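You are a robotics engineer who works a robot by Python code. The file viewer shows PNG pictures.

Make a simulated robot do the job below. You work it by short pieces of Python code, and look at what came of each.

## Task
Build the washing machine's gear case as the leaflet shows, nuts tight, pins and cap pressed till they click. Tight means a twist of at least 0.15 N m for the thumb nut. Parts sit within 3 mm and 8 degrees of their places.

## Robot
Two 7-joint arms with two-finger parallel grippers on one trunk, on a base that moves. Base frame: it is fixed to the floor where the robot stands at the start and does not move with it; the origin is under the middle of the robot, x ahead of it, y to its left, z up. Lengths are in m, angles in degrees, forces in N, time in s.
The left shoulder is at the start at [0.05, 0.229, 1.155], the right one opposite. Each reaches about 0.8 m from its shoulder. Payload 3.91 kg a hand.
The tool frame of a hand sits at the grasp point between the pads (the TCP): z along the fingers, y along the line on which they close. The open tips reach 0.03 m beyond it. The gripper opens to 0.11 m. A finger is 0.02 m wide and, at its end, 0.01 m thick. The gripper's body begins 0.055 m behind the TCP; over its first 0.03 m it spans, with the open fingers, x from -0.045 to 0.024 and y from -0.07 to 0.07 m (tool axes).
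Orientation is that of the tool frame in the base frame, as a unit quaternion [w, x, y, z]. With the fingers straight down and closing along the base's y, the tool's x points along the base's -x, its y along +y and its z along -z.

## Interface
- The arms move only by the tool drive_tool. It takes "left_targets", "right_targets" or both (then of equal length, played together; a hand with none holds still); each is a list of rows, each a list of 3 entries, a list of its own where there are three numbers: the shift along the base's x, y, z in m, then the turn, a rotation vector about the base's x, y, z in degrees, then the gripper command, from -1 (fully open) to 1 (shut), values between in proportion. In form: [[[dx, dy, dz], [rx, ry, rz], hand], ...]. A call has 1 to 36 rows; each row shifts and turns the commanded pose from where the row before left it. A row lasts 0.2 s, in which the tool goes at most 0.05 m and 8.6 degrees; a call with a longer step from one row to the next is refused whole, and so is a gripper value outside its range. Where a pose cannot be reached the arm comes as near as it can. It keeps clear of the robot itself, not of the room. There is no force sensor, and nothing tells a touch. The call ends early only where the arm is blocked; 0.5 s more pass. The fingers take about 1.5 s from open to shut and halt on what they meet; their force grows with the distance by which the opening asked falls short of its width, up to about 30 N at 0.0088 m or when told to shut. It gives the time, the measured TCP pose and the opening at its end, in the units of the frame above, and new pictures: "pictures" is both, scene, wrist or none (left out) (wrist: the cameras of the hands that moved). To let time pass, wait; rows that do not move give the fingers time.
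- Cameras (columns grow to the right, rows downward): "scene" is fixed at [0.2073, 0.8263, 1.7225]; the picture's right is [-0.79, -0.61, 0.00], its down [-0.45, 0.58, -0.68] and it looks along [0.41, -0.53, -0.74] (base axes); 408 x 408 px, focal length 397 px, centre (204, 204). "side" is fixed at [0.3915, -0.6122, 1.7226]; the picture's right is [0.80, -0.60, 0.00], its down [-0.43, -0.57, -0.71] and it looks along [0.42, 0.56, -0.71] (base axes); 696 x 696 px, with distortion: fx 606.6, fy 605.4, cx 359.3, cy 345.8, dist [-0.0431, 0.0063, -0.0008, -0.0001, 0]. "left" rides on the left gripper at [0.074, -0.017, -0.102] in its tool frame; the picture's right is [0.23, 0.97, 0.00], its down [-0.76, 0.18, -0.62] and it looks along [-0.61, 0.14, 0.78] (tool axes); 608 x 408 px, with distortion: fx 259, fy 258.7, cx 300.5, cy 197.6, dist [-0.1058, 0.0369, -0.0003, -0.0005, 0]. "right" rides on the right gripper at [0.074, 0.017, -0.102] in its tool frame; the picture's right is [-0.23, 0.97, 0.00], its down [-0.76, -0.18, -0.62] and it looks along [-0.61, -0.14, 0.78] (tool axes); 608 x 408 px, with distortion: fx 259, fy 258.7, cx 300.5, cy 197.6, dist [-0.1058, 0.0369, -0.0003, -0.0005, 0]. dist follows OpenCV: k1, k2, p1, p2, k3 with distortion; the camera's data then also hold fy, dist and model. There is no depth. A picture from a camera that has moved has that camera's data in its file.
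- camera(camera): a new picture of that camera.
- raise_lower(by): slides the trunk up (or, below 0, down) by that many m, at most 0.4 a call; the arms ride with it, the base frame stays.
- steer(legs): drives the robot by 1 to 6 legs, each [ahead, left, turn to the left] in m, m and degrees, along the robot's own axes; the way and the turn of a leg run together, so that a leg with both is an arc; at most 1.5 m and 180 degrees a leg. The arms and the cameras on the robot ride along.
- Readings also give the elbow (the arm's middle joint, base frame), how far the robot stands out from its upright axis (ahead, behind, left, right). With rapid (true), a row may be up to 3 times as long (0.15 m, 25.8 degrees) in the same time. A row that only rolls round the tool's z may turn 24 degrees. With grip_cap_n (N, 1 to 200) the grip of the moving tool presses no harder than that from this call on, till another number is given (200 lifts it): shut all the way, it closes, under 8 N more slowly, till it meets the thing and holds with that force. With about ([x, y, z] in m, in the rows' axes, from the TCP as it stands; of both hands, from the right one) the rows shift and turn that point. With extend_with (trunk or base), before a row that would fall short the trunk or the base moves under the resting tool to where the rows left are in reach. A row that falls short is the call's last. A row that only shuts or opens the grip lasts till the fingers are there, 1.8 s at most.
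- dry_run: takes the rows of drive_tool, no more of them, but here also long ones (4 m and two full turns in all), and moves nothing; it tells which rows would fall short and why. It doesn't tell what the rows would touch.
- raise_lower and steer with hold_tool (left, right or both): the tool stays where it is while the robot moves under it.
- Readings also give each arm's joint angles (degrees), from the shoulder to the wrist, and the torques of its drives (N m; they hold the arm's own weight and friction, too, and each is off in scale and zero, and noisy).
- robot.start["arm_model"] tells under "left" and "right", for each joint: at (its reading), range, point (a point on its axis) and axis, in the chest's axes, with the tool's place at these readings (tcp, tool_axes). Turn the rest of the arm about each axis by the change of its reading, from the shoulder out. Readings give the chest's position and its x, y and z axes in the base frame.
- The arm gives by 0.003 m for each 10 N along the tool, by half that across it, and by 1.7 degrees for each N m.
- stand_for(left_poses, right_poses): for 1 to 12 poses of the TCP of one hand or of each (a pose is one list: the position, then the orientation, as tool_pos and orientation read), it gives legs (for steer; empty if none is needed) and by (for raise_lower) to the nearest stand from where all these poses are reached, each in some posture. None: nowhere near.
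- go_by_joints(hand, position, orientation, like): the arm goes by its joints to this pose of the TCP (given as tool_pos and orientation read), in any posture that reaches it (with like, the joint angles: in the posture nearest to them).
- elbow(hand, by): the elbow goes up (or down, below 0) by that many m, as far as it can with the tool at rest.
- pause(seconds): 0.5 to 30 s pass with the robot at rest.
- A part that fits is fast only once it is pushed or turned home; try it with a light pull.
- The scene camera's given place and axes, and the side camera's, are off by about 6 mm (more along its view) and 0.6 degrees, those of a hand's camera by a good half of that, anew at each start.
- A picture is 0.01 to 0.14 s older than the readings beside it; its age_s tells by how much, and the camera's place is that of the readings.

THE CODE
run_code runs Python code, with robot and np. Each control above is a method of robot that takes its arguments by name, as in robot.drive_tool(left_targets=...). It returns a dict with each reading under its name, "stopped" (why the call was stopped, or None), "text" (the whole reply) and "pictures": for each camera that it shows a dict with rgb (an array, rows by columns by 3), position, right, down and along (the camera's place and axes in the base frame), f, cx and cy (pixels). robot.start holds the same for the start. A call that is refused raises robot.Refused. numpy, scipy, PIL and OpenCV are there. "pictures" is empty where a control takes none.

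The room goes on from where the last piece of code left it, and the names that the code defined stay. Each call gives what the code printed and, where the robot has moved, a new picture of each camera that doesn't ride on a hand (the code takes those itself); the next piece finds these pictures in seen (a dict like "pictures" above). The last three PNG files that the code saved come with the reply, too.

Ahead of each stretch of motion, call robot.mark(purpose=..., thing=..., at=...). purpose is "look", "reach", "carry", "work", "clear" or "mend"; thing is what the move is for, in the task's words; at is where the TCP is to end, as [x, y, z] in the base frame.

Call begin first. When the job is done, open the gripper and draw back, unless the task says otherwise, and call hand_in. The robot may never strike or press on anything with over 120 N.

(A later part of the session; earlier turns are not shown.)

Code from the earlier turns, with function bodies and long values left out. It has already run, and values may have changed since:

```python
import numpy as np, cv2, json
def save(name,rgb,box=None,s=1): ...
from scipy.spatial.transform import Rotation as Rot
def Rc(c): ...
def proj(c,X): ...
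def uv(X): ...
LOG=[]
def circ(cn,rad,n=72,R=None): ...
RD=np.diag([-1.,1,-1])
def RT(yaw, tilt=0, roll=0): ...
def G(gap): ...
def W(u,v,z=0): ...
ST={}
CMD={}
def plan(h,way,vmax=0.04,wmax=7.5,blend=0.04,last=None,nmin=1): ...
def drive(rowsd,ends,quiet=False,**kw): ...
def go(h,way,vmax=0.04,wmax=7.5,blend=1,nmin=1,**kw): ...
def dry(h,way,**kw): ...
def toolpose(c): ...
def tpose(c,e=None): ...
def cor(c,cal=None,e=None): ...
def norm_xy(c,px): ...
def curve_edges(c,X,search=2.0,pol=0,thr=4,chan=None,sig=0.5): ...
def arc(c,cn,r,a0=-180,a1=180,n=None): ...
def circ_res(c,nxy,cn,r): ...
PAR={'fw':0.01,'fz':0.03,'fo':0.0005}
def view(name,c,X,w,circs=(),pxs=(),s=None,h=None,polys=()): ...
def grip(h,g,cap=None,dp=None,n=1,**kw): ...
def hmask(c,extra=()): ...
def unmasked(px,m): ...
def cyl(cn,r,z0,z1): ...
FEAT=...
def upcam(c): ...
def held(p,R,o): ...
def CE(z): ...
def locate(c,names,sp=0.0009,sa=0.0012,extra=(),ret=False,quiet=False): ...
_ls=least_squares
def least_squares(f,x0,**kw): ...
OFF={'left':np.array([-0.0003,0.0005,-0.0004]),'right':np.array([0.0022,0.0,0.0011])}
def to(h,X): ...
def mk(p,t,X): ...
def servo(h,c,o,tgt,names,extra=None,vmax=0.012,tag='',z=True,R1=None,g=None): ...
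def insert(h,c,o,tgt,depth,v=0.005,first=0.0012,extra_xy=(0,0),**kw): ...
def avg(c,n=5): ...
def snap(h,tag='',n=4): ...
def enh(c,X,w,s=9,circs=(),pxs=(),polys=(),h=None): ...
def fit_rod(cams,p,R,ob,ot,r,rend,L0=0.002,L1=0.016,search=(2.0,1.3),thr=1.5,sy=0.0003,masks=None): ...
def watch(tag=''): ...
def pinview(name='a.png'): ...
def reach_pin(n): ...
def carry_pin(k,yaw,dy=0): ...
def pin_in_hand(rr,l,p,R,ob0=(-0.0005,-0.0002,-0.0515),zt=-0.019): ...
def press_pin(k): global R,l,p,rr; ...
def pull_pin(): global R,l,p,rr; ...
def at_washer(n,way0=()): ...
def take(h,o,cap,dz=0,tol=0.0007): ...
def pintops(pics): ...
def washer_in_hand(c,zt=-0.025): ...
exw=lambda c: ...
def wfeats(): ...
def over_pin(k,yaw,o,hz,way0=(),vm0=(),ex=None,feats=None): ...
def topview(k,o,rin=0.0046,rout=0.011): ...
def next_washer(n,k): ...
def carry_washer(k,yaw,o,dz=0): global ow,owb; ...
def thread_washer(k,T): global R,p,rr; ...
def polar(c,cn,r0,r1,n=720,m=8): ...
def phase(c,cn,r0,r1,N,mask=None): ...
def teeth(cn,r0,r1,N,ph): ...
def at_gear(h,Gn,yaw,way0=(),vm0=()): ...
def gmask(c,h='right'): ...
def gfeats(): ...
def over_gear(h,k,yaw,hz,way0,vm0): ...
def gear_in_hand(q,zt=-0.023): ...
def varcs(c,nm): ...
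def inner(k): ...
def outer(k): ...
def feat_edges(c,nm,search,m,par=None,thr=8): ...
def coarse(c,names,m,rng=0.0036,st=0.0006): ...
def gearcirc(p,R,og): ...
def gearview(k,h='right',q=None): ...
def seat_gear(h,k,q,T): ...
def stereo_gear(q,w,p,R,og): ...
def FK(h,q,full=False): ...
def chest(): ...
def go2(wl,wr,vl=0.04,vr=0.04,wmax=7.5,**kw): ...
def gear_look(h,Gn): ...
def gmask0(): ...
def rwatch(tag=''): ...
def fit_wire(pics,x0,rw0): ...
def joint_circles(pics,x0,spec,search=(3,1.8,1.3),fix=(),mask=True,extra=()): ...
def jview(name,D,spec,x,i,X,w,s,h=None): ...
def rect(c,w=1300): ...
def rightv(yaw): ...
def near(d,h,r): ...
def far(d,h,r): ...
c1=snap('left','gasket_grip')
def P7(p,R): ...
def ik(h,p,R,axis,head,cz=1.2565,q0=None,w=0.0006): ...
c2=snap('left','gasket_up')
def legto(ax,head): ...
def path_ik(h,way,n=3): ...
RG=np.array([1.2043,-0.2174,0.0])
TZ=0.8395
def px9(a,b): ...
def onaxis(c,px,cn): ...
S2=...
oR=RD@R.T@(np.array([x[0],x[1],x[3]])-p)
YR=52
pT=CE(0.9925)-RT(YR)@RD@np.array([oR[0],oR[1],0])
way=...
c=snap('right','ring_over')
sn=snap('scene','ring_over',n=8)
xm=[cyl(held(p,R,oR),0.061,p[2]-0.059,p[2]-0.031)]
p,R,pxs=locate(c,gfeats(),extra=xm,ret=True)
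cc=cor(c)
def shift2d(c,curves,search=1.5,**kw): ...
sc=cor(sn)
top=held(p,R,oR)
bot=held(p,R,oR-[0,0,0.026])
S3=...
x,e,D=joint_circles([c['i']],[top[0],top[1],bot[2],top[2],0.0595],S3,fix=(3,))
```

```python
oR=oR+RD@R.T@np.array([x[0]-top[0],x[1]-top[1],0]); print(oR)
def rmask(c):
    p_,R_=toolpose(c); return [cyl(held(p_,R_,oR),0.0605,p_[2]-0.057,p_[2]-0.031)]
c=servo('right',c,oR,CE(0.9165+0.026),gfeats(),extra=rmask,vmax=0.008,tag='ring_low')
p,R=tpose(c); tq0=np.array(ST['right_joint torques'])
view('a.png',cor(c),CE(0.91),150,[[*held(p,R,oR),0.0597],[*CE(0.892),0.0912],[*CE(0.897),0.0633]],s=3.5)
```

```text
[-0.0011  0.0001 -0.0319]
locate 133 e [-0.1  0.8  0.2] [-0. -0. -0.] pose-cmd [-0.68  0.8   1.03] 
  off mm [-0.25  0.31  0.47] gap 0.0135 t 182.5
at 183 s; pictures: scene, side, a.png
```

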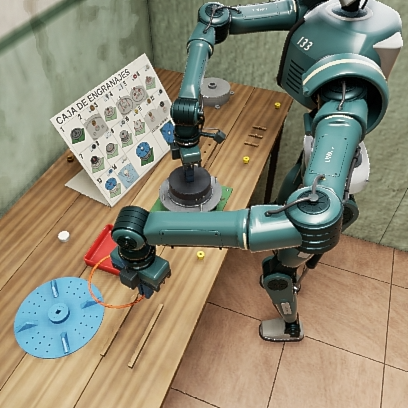

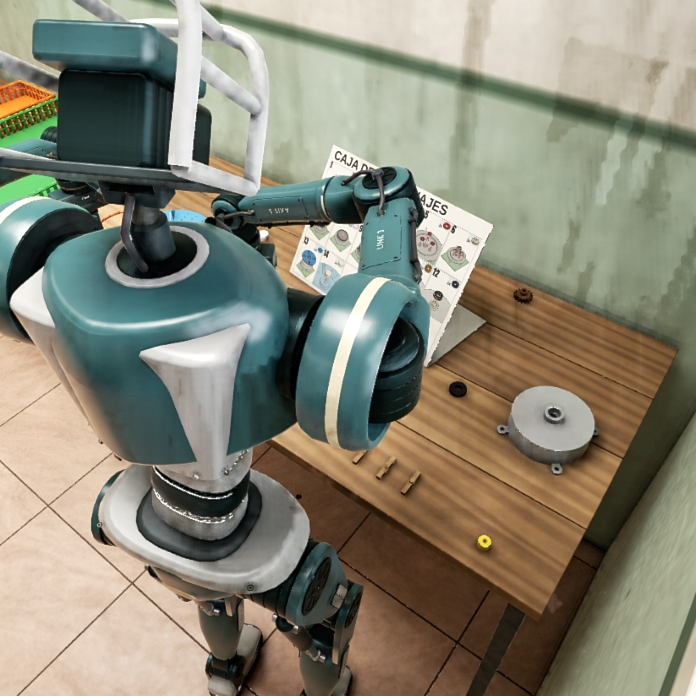

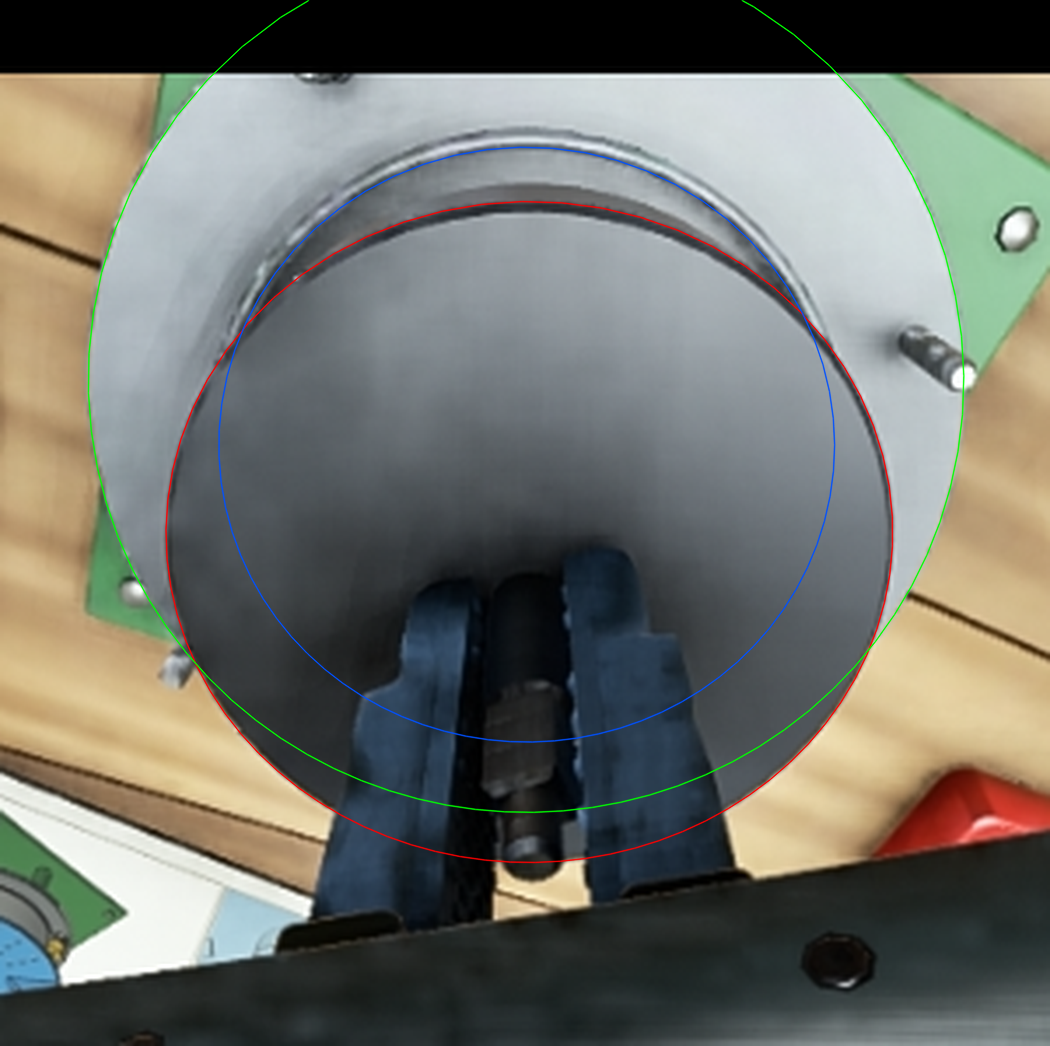

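```python
insert('right',c,oR,CE(0.943),0.0085,v=0.003)
def ringcheck(tag=''):
    c=snap('right',tag); p,R=locate(c,gfeats(),extra=rmask(c),quiet=True); top=held(p,R,oR)
    x,e,D=joint_circles([c['i']],[top[0],top[1],top[2]-0.025,top[2],0.0597],S3,fix=(4,))
    print(' top by tool',((top-CE(0))*1000).round(1),' ring fit',((x[[0,1,3]]-CE(0))*1000).round(1),'bottom',round(x[2]*1000,1),'e',round(e,2),'dtq',(np.array(ST['right_joint torques'])-tq0).round(2))
    return c
c=ringcheck('ring_in')
```

```text
right t=183.7 pos [0.7503 0.2119 0.9672] uv [ 0.7796 -0.0072] err_mm [-0.6  1.8  1.8] rot_err [-0.31  0.11 -0.2 ] yaw 51.8 gap 0.0135 q [90.2, -14.2, -110.2, 72.8, -83.4, 71.0, -114.2] stop None
locate 134 e [-0.5 -0.2 -0.3] [-0.    0.01 -0.  ] pose-cmd [-0.81  1.79  0.4 ] 
 top by tool [ -0.1   0.9 933.9]  ring fit [ -0.1   0.9 933.9] bottom 909.9 e 0.05 dtq [-0.06 -1.27 -0.58 -0.43 -0.07  0.    0.06]
at 184 s; pictures: scene, side
```

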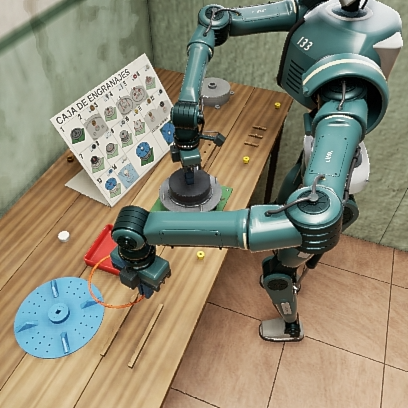

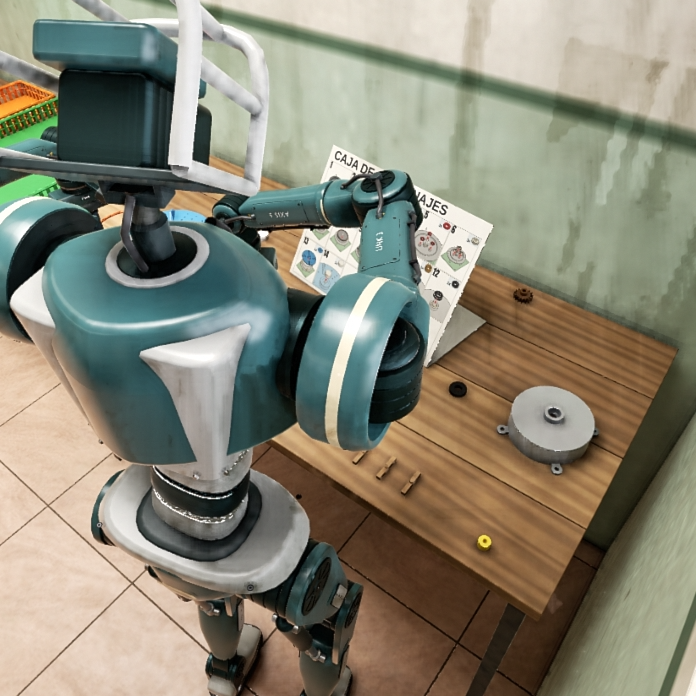

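```python
insert('right',c,oR,CE(0.9339),0.0055,v=0.003,first=0.0005)
c=ringcheck('ring_in2')
```

```text
right t=184.6 pos [0.75   0.2106 0.963 ] uv [ 0.779  -0.0084] err_mm [-1.   1.5  3.1] rot_err [-0.26  0.   -0.2 ] yaw 51.8 gap 0.0135 q [89.8, -14.2, -110.5, 72.8, -83.7, 70.7, -114.1] stop None
locate 135 e [-0.3  0.2 -0.2] [-0.01 -0.   -0.  ] pose-cmd [-0.87  1.51  2.71] 
 top by tool [ -0.   -0.3 930.7]  ring fit [  0.   -0.3 930.7] bottom 906.6 e 0.05 dtq [-1.9  -0.34 -2.2   0.38  0.11 -0.09  0.1 ]
at 185 s; pictures: scene, side
```

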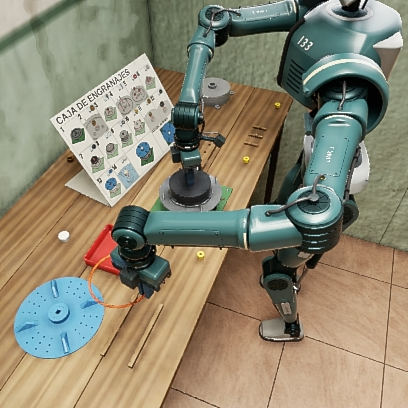

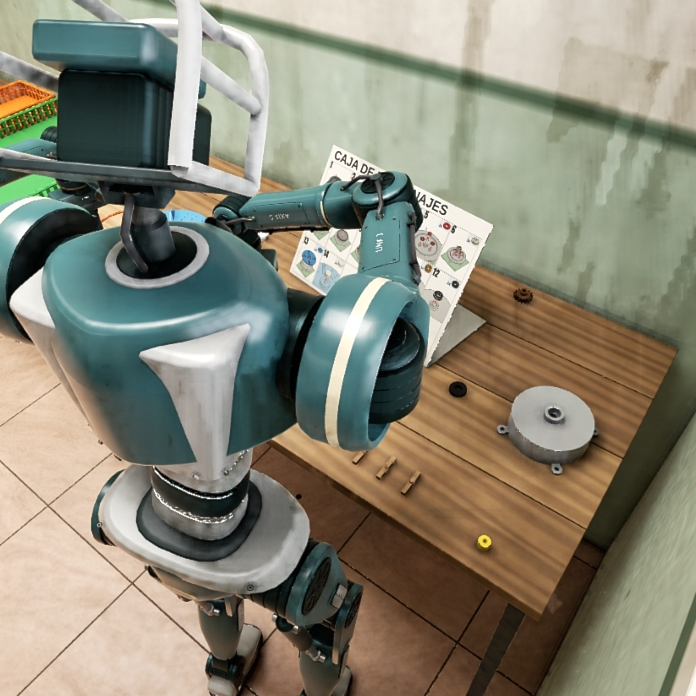

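```python
pRW=W(0.82,-0.19,1.005)
mk('clear','ring gear',pRW)
grip('right',G(0.026),dp=[0,0,0.0015])
c=snap('right','ring_rel'); p,R=locate(c,gfeats(),extra=rmask(c),quiet=True)
x,e,D=joint_circles([c['i']],[*CE(0)[:2],0.906,0.9307,0.0597],S3,fix=(4,)); print(((x[[0,1,3]]-CE(0))*1000).round(1),x[2],e)
view('a.png',cor(c),CE(0.91),150,[[x[0],x[1],x[3],0.0597],[*CE(0.892),0.0912],[*CE(0.897),0.0633]],s=3.5)
# gasket in the left tool frame
cu=upcam(LOG[c2['i']]); m=hmask(LOG[c2['i']])
def fit_gasket(c,x0,extra=(),fix=(5,6),search=(2.5,1.5)):
    """x: centre (z-up tool frame, bottom face), tilt about x, about y, ri, ro"""
    cu=upcam(c); m=hmask(c,extra); x=np.array(x0,float); H=0.0022; fr=[i for i in range(7) if i not in fix]
    def cam(x):
        Q=Rot.from_rotvec([x[3]*10,x[4]*10,0]).as_matrix(); o=dict(cu); o['position']=Q.T@(cu['position']-x[:3]); o['right'],o['down'],o['along']=Rc(cu)@Q; return o
    spec=[(H,6,far,1),(0,6,near,1),(0,5,far,-1),(H,5,near,-1)]
    for sr in search:
        o=cam(x); d=np.hypot(*o['position'][:2]); D=[]
        for z,k,fn,pol in spec:
            px=unmasked(np.vstack([curve_edges(o,arc(o,[0,0,z],x[k],a0,a1),sr,pol=pol,chan=[1,-1,-0.3],thr=8) for a0,a1 in fn(d,0,x[k])]),m)
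            if len(px)>3: D.append((z,k,px,norm_xy(o,px)))
        def f(y):
            w=x.copy(); w[fr]=y; o=cam(w); return np.concatenate([circ_res(o,n,np.array([0,0,z]),w[k]) for z,k,px,n in D])
        s=least_squares(f,x[fr],loss='soft_l1',f_scale=0.3,x_scale=0.001); x[fr]=s.x
    return x,float(np.median(np.abs(s.fun))),[len(d[2]) for d in D]
xg,e,n=fit_gasket(c1,[0.001,-0.069,-0.0296,0,0,0.067,0.072],fix=(2,3,4)); print(xg.round(5),e,n)
xg2,e,n=fit_gasket(c2,xg); print(xg2.round(5),np.degrees(xg2[3:5]*10),e,n)
l=snap('left','gasket_wait'); xg3,e,n=fit_gasket(l,xg2); print(xg3.round(5),np.degrees(xg3[3:5]*10),e,n)
```

```text
right t=185.3 pos [0.7505 0.2114 0.962 ] uv [ 0.7797 -0.0077] err_mm [-0.5  2.3  0.6] rot_err [-0.26  0.   -0.3 ] yaw 51.7 gap 0.0266 q [89.7, -14.2, -110.6, 72.6, -83.7, 70.7, -114.3] stop None
locate 136 e [ 0.5 -0.1 -0.5] [-0.02 -0.01  0.  ] pose-cmd [0.03 2.21 0.15] 
[  0.1  -0.1 930.7] 0.9062575407488234 0.07477934633426171
[ 0.0006 -0.0687 -0.0296  0.      0.      0.0668  0.0717] 0.14951701777458276 [133, 68, 149, 81]
[ 0.0004 -0.0688 -0.0297  0.0002 -0.0001  0.0668  0.0717] [ 0.104  -0.0873] 0.16686745127323308 [133, 68, 149, 81]
[ 0.0004 -0.0688 -0.0299  0.0005 -0.0003  0.0668  0.0717] [ 0.306  -0.1669] 0.10130326701691811 [135, 68, 150, 81]
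at 185 s; pictures: scene, side, a.png
```

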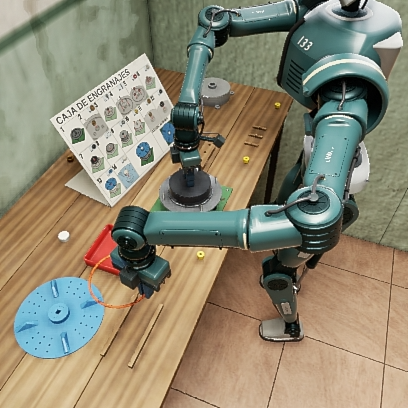

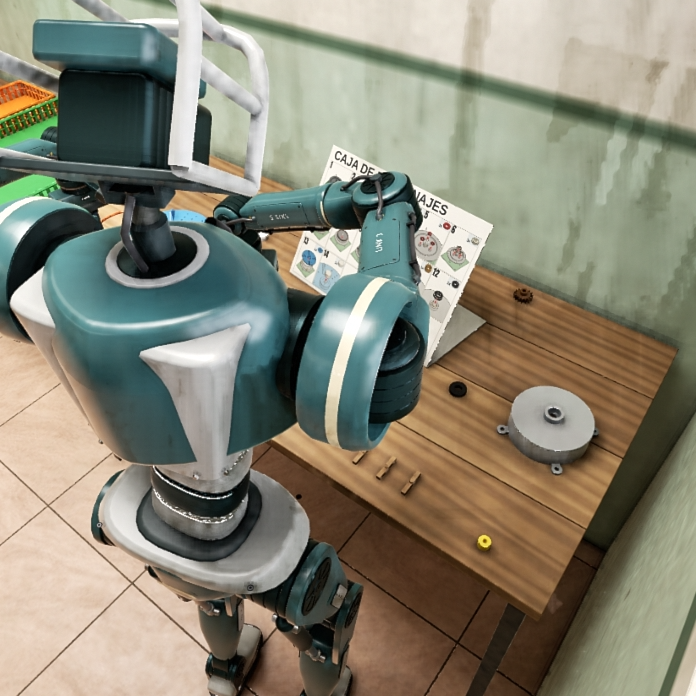

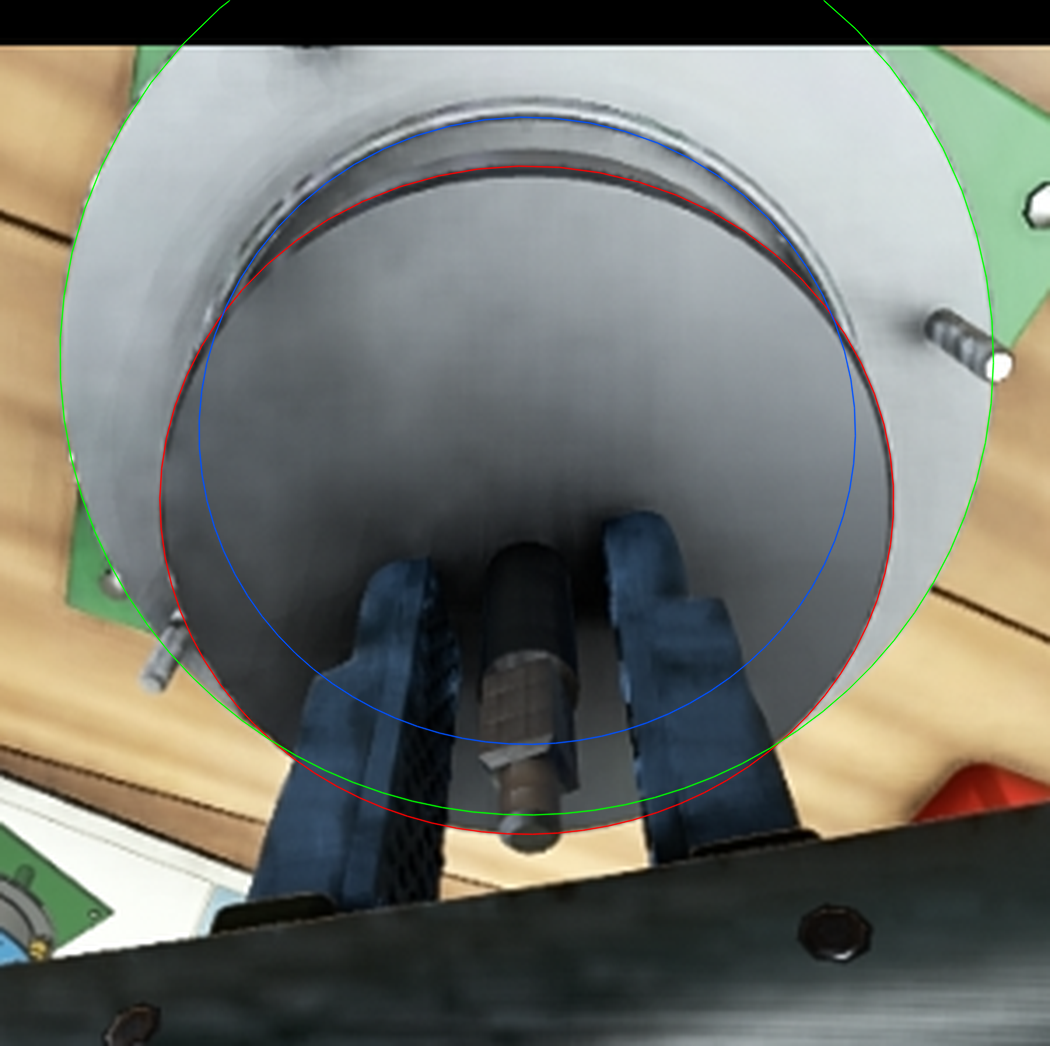

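```python
YK=16.3; RK=RT(YK,0,18)
def gpt(x,v): return x[:3]+Rot.from_rotvec([x[3]*10,x[4]*10,0]).apply(v)
oF=gpt(xg3,[0,-0.0717,0]); tF=CE(0.892)+0.0717*rightv(YK)
pK=tF-RK@RD@oF; print(pK,uv(pK))
OFF['left']=np.array([0.001,0.0005,0.0005])
pA=CE(1.036)-0.066*rightv(YK)
wl=[(W(0.74,0.26,1.04),RT(55),None),(pA,RT(YK,0,2),None),(to('left',pK+[0,0,0.05]),RT(YK,0,14),None),(to('left',pK+[0,0,0.013]),RK,None)]
wr=[(CMD['right'][0]+[0,0,0.07],None,G(0.03)),(W(0.80,-0.12,1.03),RT(55),G(0.045)),(pRW,RT(55),G(0.05))]
path_ik('left',wl,3); dry('left',wl)
```

```text
[0.7342 0.2602 0.9643] [0.7777 0.0437 0.9643]
2 [0.724 0.329 1.017] 80 [  80.   79.  -88.   92.  -92.   82. -119.] 0.0 elbow uv [0.43 0.29 1.25]
5 [0.738 0.267 1.037] 58 [  82.   77.  -87.  102.  -93.   86. -129.] 0.0 elbow uv [0.44 0.3  1.25]
8 [0.759 0.159 1.038] 36 [  83.   68.  -88.  113.  -95.   88. -130.] 0.0 elbow uv [0.49 0.29 1.24]
11 [0.777 0.057 1.03 ] 17 [  83.   51.  -90.  118.  -99.   91. -128.] 0.0 elbow uv [0.58 0.26 1.24]
14 [0.777 0.043 0.977] 16 [  81.   42.  -99.  116. -112.   95. -119.] 0.0 elbow uv [0.62 0.24 1.22]
15 rows: left hand would fall short: row 11, 12, 13, 14, 15 (row 11: the arm would meet the other arm; short by 0.005 m and 1.0 degrees; the last pose is in reach with the trunk moved by -0.2 m; with extend_with the robot looks for a place from which the rows are in reach)
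at 185 s; pictures: scene, side
```

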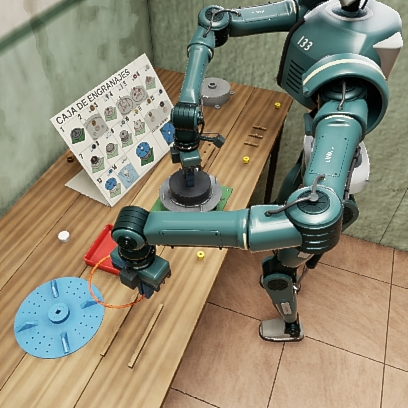

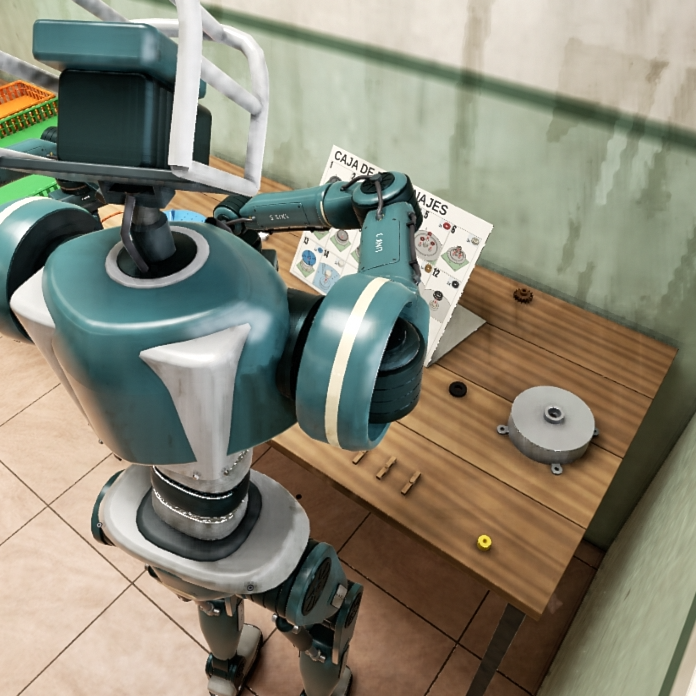

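```python
vl=[0.035,0.035,0.018,0.014]; vr=[0.025,0.04,0.04]
a_,ea=plan('left',wl,vl); b_,eb=plan('right',wr,vr); n=max(len(a_),len(b_)); pad=lambda r_:r_+[[[0,0,0],[0,0,0],r_[-1][2]]]*(n-len(r_))
r=robot.dry_run(left_targets=pad(a_),right_targets=pad(b_)); print(len(a_),len(b_),r['text'])
if 'short' not in r['text']:
    mk('carry','gasket',pK)
    go2(wl,wr,vl,vr)
    l=snap('left','gasket_over'); q=snap('right','watch')
    save('a.png',l['rgb'],s=2); save('b.png',q['rgb'],s=2)
```

```text
18 10 every row is in reach
left t=190.0 pos [0.7317 0.2602 0.9761] uv [0.7753 0.0444] err_mm [-1.5  0.5 -0.7] rot_err [-0.11  0.06  0.12] yaw 16.4 gap 0.0047 q [79.3, 42.1, -96.9, 116.3, -112.2, 96.7, -119.5] stop None
right t=190.0 pos [0.8399 0.0506 1.005 ] uv [ 0.8203 -0.1872] err_mm [-0.5  2.8  0. ] rot_err [0.2  0.11 0.03] yaw 55.0 gap 0.0498 q [99.9, 20.1, -112.3, 109.6, -87.3, 69.0, -116.2] stop None
at 190 s; pictures: scene, side, a.png, b.png
```

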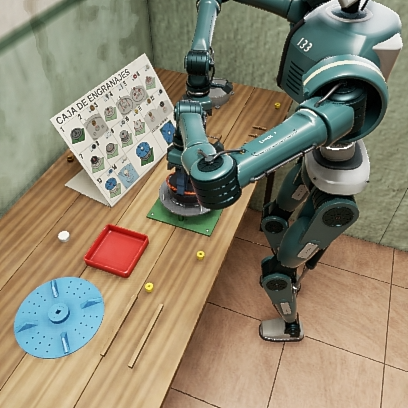

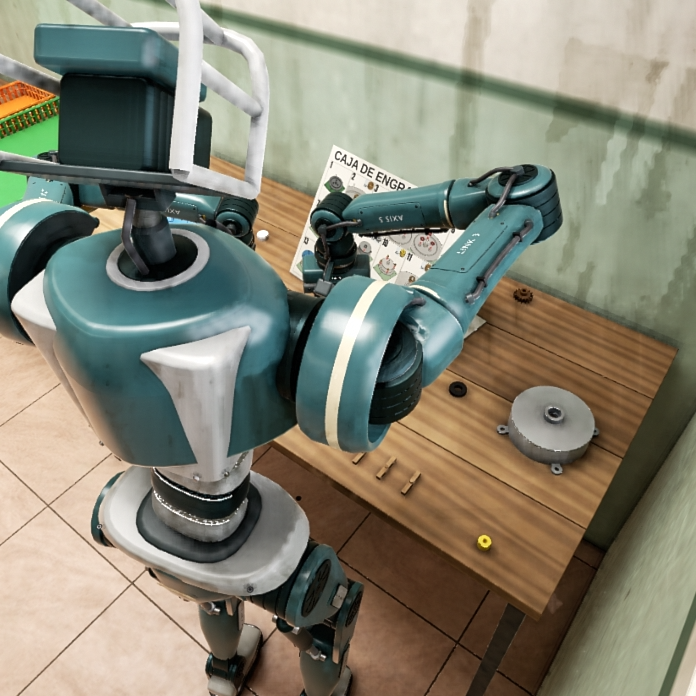

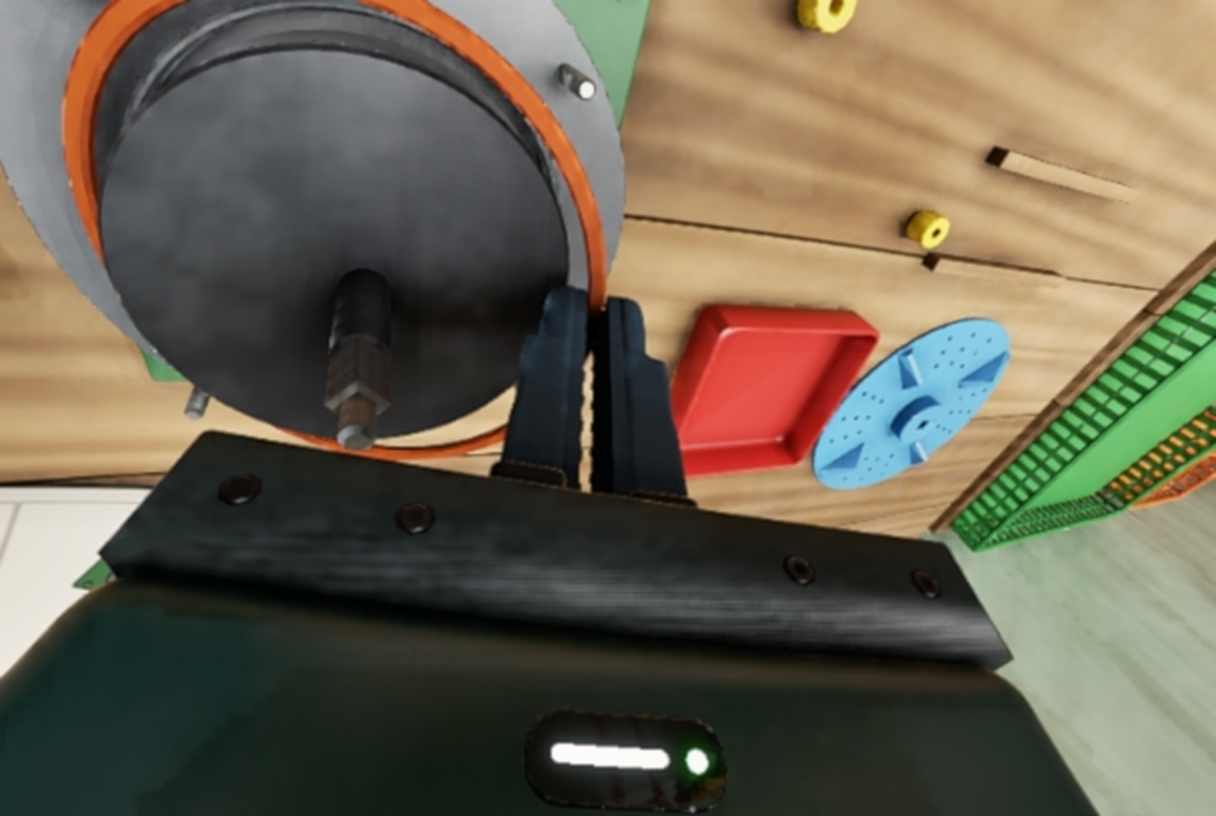

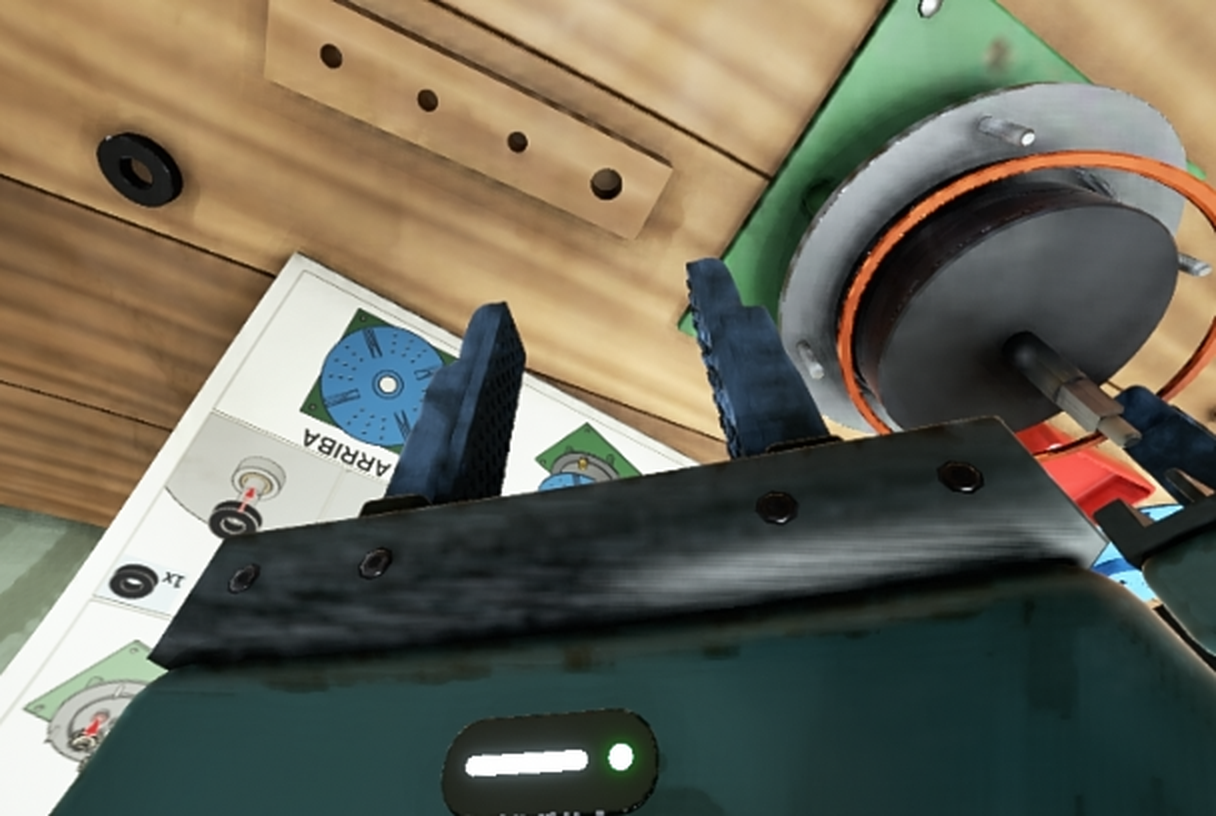

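```python
print(FEAT['rim'],FEAT['lip_o'])
PAR['zr']=0.9307; PAR['rr']=0.0597
FEAT['ringtop']=(lambda P:([P['cx'],P['cy'],P['zr']],P['rr']),lambda d,h,r:far(d,h,r),0)
def gkpts(c,x,r,z=0,n=48): 
    p,R=c['hands']['left'][:2] if c['cam']!='left' else tpose(c)
    return np.array([held(p,R,gpt(x,[r*np.cos(a_),r*np.sin(a_),z])) for a_ in np.linspace(0,2*np.pi,n+1)])
def kmask(c):
    A=[gkpts(c,xg3,r,z) for r in(0.0662,0.0723) for z in(0,0.0025)]
    return [np.vstack([a_[i:i+2] for a_ in A]) for i in range(48)]+[cyl(CE(0),0.008,0.93,0.99)]
def kloc(l):
    p,R,pxs=locate(l,['rim','ringtop'],extra=kmask(l),ret=True)
    xg,e,n=fit_gasket(l,xg3,extra=[cyl(CE(0),0.0605,0.905,0.931)][:0]); oF=gpt(xg,[0,-0.0717,0])
    print(' gasket in hand',(xg[:3]*1000).round(1),np.degrees(xg[3:5]*10).round(2),round(e,2),'far edge off (u,v,z) mm',(uv(held(p,R,oF)-tF)*1000).round(2),'centre',(uv(held(p,R,xg[:3])-CE(0))*1000).round(2))
    return p,R,pxs,xg
p,R,pxs,xg=kloc(l)
view('a.png',cor(l),CE(0.92),150,[[*CE(0.9307),0.0597],[*CE(0.892),0.0912]],pxs,s=3.5)
```

```text
(<function <lambda> at 0x7fd472502ca0>, <function inner.<locals>.f at 0x7fd47237b560>, 0) (<function <lambda> at 0x7fd472502de0>, <function outer.<locals>.f at 0x7fd472500360>, 1)
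locate 138 e [ 0.4 -0.3  0.4] [ 0.19 -0.03  0.  ] pose-cmd [-1.32 -0.36  0.4 ] rim:137/0.24 ringtop:72/-0.40
 gasket in hand [  0.3 -68.7 -29.4] [ 0.69 -0.32] 0.19 far edge off (u,v,z) mm [-2.54 -0.05 12.98] centre [ -2.56  -3.83 927.96]
at 190 s; pictures: a.png
```

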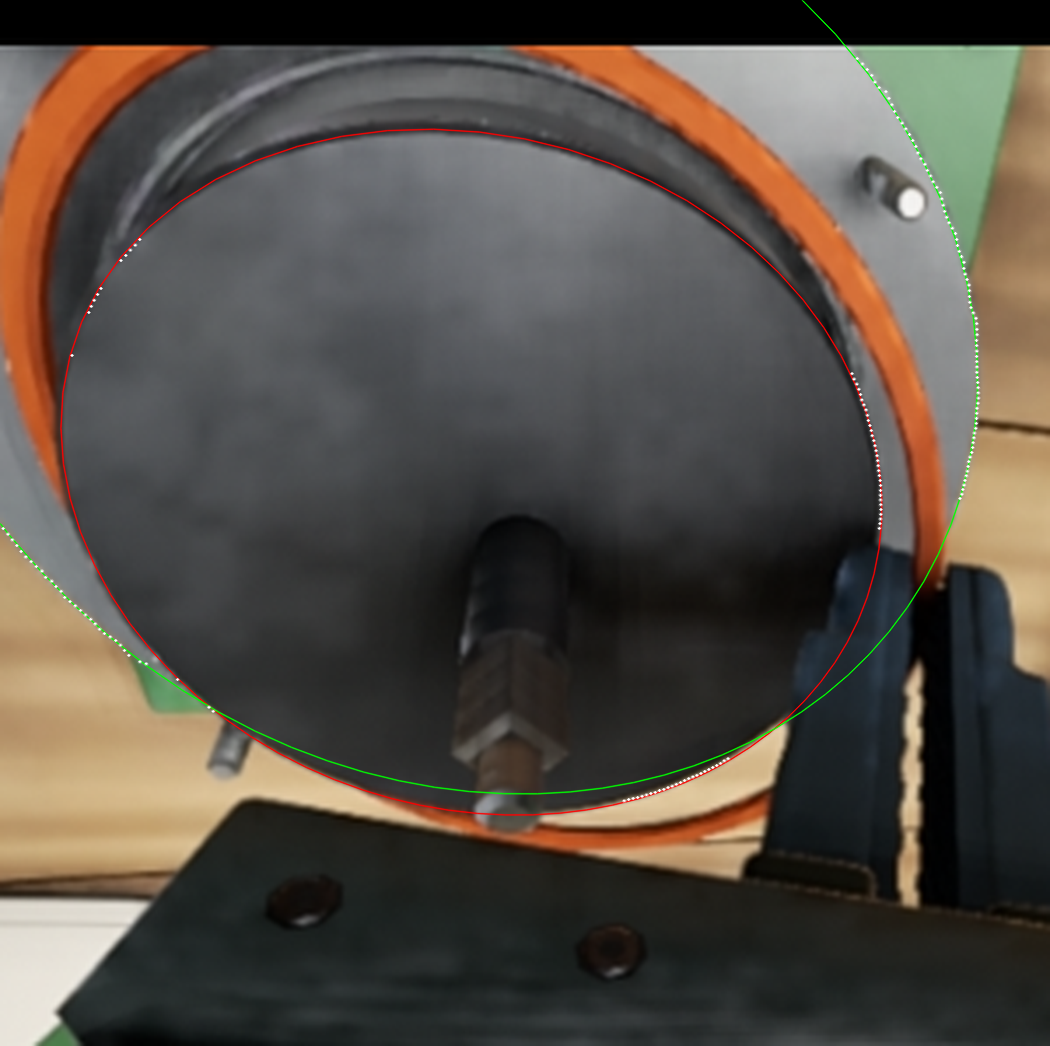

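```python
PAR['rr']=0.0595; xg3=(xg+xg3)/2; oF=gpt(xg3,[0,-0.0717,0])
p,R=tpose(l); d=tF+[0,0,0.0045]-held(p,R,oF); print(d)
go('left',[(CMD['left'][0]+d,None,None)],vmax=0.005)
l=snap('left','gasket_low'); p,R,pxs,xg=kloc(l)
q=snap('right','watch'); RW=q['i']; locate(q,['rim','ringtop'],extra=[cyl(CE(0),0.074,0.895,0.94)][:0]+kmask(q))
view('a.png',cor(q),CE(0.91),100,[],s=5,polys=[gkpts(l,xg3,0.0717),gkpts(l,xg3,0.0668,0.0022),circ(CE(0.892),0.066)])
view('b.png',cor(q),CE(0.91),100,[],s=5)
```

```text
[ 0.0024  0.0008 -0.0084]
left t=190.9 pos [0.7352 0.259  0.9689] uv [0.7783 0.0422] err_mm [-0.3 -1.5  0.6] rot_err [-0.11  0.06  0.12] yaw 16.4 gap 0.0047 q [78.5, 41.4, -97.4, 115.0, -113.2, 95.8, -119.6] stop None
locate 140 e [ 0.9  0.3 -0.9] [-0.12 -0.    0.01] pose-cmd [ 0.57 -0.22 -0.45] rim:148/-0.06 ringtop:73/0.07
 gasket in hand [  0.3 -68.7 -29.5] [ 0.71 -0.25] 0.15 far edge off (u,v,z) mm [ 1.83 -0.59  4.12] centre [  1.75  -4.28 918.83]
locate 141 e [ 0.3  0.3 -1.1] [-0.03 -0.02 -0.01] pose-cmd [ 0.11  4.12 -1.49] rim:44/0.01 ringtop:37/0.03
at 191 s; pictures: scene, side, a.png, b.png
```

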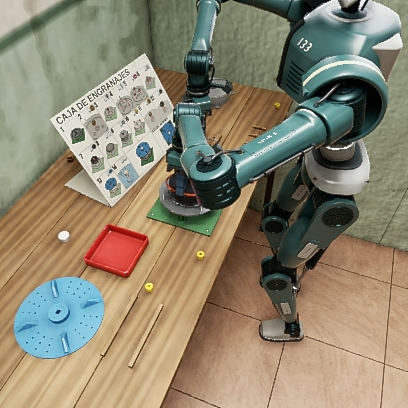

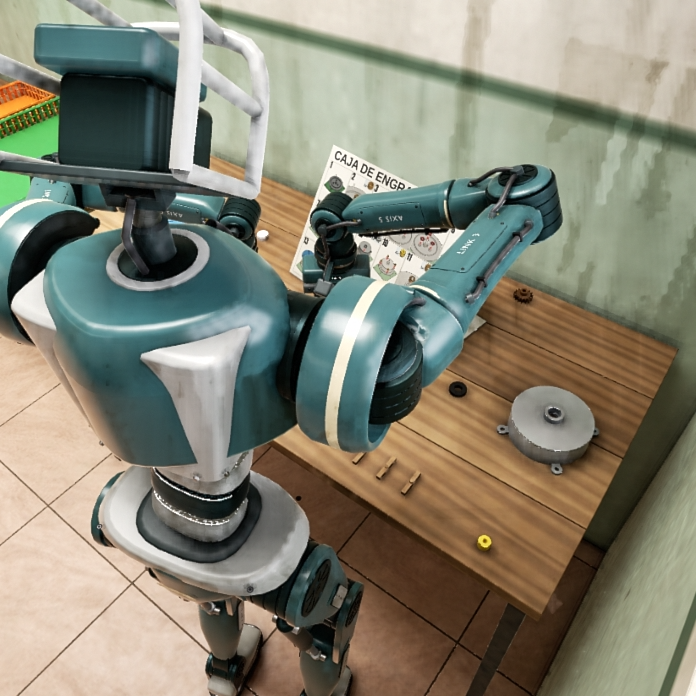

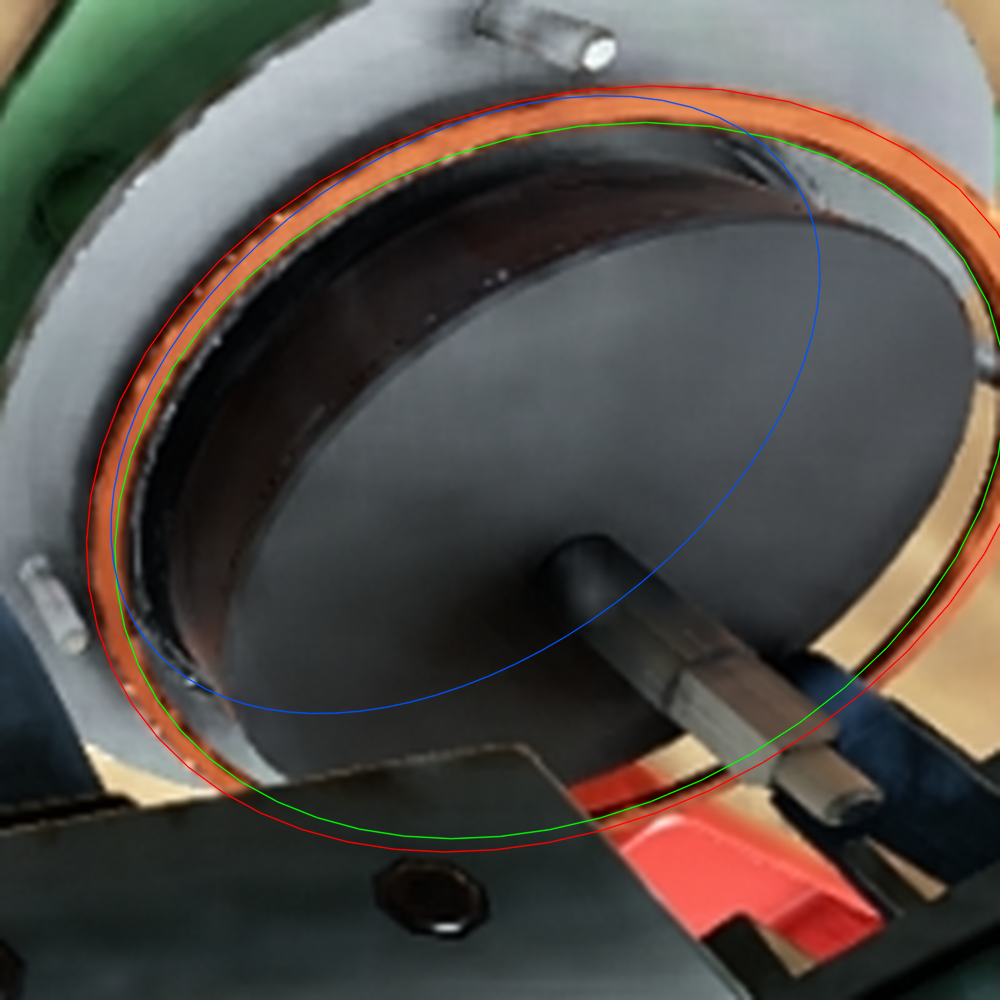

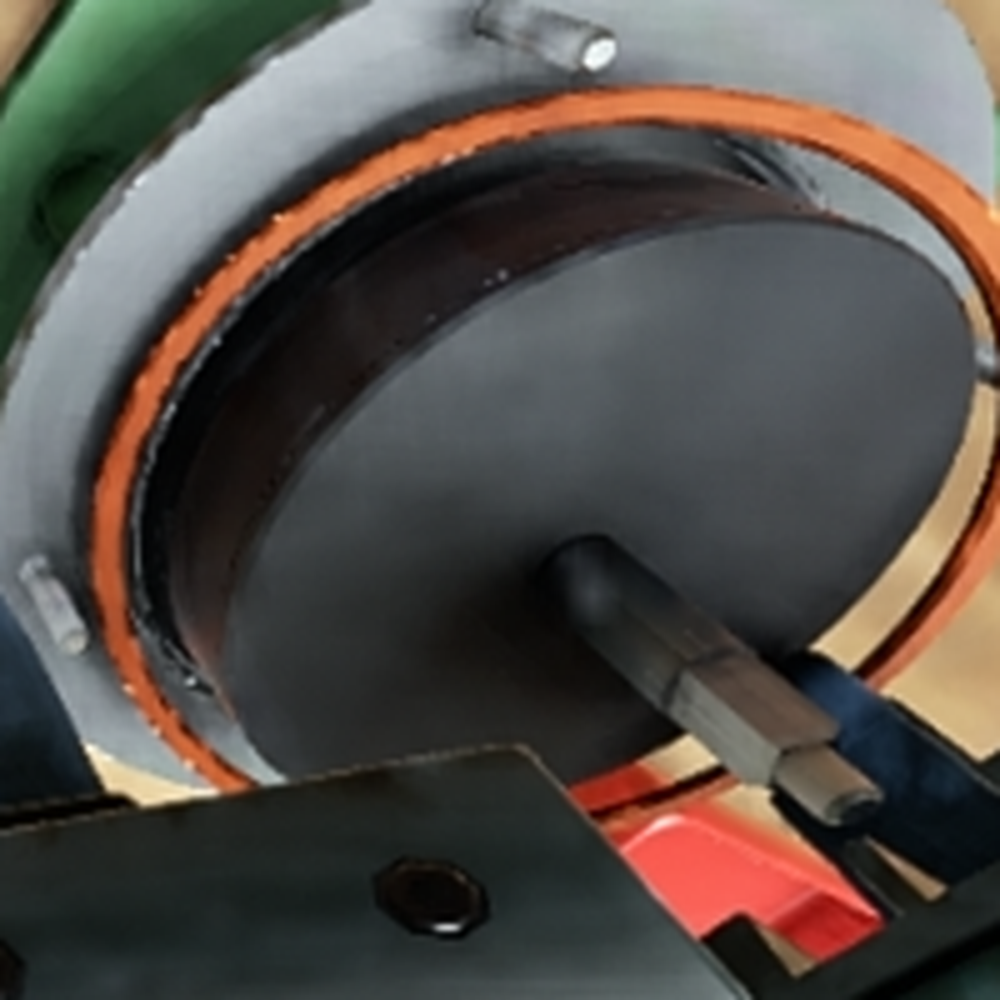

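```python
def fit_gasket2(pics,cn,Q,H=0.003,ri=0.0668,ro=0.0717,search=(2,1.3),free=(0,1,2,3,4,5)):
    x=np.r_[cn,0,0,H,ri,ro]; fr=list(free)
    def cam(c,x):
        Qx=Rot.from_rotvec([x[3]*10,x[4]*10,0]).as_matrix()@Q; o=dict(c); o['position']=Qx.T@(c['position']-x[:3]); o['right'],o['down'],o['along']=Rc(c)@Qx; return o
    spec=[(1,7,far,1),(0,7,near,1),(0,6,far,-1),(1,6,near,-1)]; C_=[(cor(c),hmask(c,[cyl(CE(0),0.008,0.93,0.99)])) for c in pics]
    for sr in search:
        D=[]
        for c,m in C_:
            o=cam(c,x); d=np.hypot(*o['position'][:2])
            for t,k,fn,pol in spec:
                px=unmasked(np.vstack([curve_edges(o,arc(o,[0,0,t*x[5]],x[k],a0,a1),sr,pol=pol,chan=[1,-0.5,-0.5],thr=14) for a0,a1 in fn(d,0,x[k])]),m)
                if len(px)>3: D.append((c,t,k,px,norm_xy(o,px)))
        def f(y):
            w=x.copy(); w[fr]=y; return np.concatenate([circ_res(cam(c,w),n,np.array([0,0,t*w[5]]),w[k]) for c,t,k,px,n in D])
        s=least_squares(f,x[fr],loss='soft_l1',f_scale=0.2,x_scale=0.001); x[fr]=s.x
    Qx=Rot.from_rotvec([x[3]*10,x[4]*10,0]).as_matrix()@Q
    return x,Qx,float(np.median(np.abs(s.fun))),[len(d[3]) for d in D]
def kboth(l,q):
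    p,R=tpose(l); cn=held(p,R,xg3[:3]); Q=R@RD@Rot.from_rotvec([xg3[3]*10,xg3[4]*10,0]).as_matrix()
    for pics,fr in(([l,q],(0,1,2,3,4,5,6,7)),([l,q],(0,1,2,3,4)),([q],(0,1,2)),([l],(0,1,2))):
        x,Qx,e,n=fit_gasket2(pics,cn,Q,free=fr); F_=x[:3]+Qx@[0,-0.0717,0]; N_=x[:3]+Qx@[0,0.0668,0]
        print(len(pics),'centre',(uv(x[:3]-CE(0))*1000).round(1),'far',(uv(F_-tF)*1000).round(1),'near in',(uv(N_-CE(0))*1000).round(1),(x[5:]*1000).round(1),round(e,2),n)
kboth(l,q)
```

```text
2 centre [  1.2  -4.4 920.3] far [ 1.5 -0.7  5.5] near in [  1.   58.9 941.6] [ 1.7 66.5 71.3] 0.16 [60, 68, 47, 81, 49, 79, 61, 77]
2 centre [  1.7  -4.1 919.8] far [ 2.  -0.1  4.4] near in [  1.3  59.1 941.6] [ 3.  66.8 71.7] 0.41 [61, 68, 35, 83, 45, 79, 47, 77]
1 centre [  1.3  -2.4 917.3] far [1.4 1.2 2.8] near in [  1.2  61.1 938.2] [ 3.  66.8 71.7] 0.16 [47, 79, 32, 77]
1 centre [  1.6  -4.1 917.4] far [ 1.7 -0.5  2.9] near in [  1.6  59.3 938.3] [ 3.  66.8 71.7] 0.39 [60, 68, 45, 81]
at 191 s; pictures: none, as the robot has not moved
```

```python
d=W(-0.0012,0.0006,0); p0=CMD['left'][0].copy()
rows=[[[float(d[0]),float(d[1]),-0.0008],[0,0,0],1],[[0,0,-0.002],[0,0,0],1],[[0,0,-0.0016],[0,0,0],1]]
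drive({'left':rows},{'left':[p0+d+[0,0,-0.0044],CMD['left'][1],1]})
l=snap('left','gasket_down'); p,R,pxs,xg=kloc(l); q=rwatch(); kboth(l,q)
view('b.png',cor(q),CE(0.91),100,[],s=5)
```

```text
left t=191.8 pos [0.7331 0.2601 0.9638] uv [0.7766 0.0439] err_mm [-1.1 -0.6 -0.1] rot_err [-0.1  -0.05  0.1 ] yaw 16.4 gap 0.0047 q [78.1, 41.6, -97.8, 115.0, -113.7, 95.4, -119.5] stop None
locate 142 e [ 1.1  1.  -0.2] [-0.18 -0.11  0.01] pose-cmd [-0.13 -0.15 -0.58] rim:137/-0.13 ringtop:67/0.18
 gasket in hand [  0.3 -68.6 -29.2] [ 0.93 -0.33] 0.16 far edge off (u,v,z) mm [ 0.14  0.24 -0.2 ] centre [  0.01  -3.51 914.7 ]
2 centre [ -0.3  -3.6 916.2] far [-0.1 -0.   1.8] near in [ -0.6  59.8 937.1] [ 1.1 66.5 71.4] 0.17 [53, 68, 46, 81, 56, 78, 69, 76]
2 centre [  0.2  -3.  914.7] far [0.5 0.6 0.3] near in [ -0.1  60.5 935.5] [ 3.  66.8 71.7] 0.43 [54, 68, 15, 82, 56, 78, 34, 77]
1 centre [ -0.2  -1.6 913.1] far [-0.   1.9 -1.3] near in [ -0.3  61.8 933.9] [ 3.  66.8 71.7] 0.21 [56, 78, 33, 76]
1 centre [ -0.   -3.3 913. ] far [ 0.1  0.3 -1.4] near in [ -0.2  60.2 933.9] [ 3.  66.8 71.7] 0.34 [53, 68, 28, 81]
at 192 s; pictures: scene, side, b.png
```

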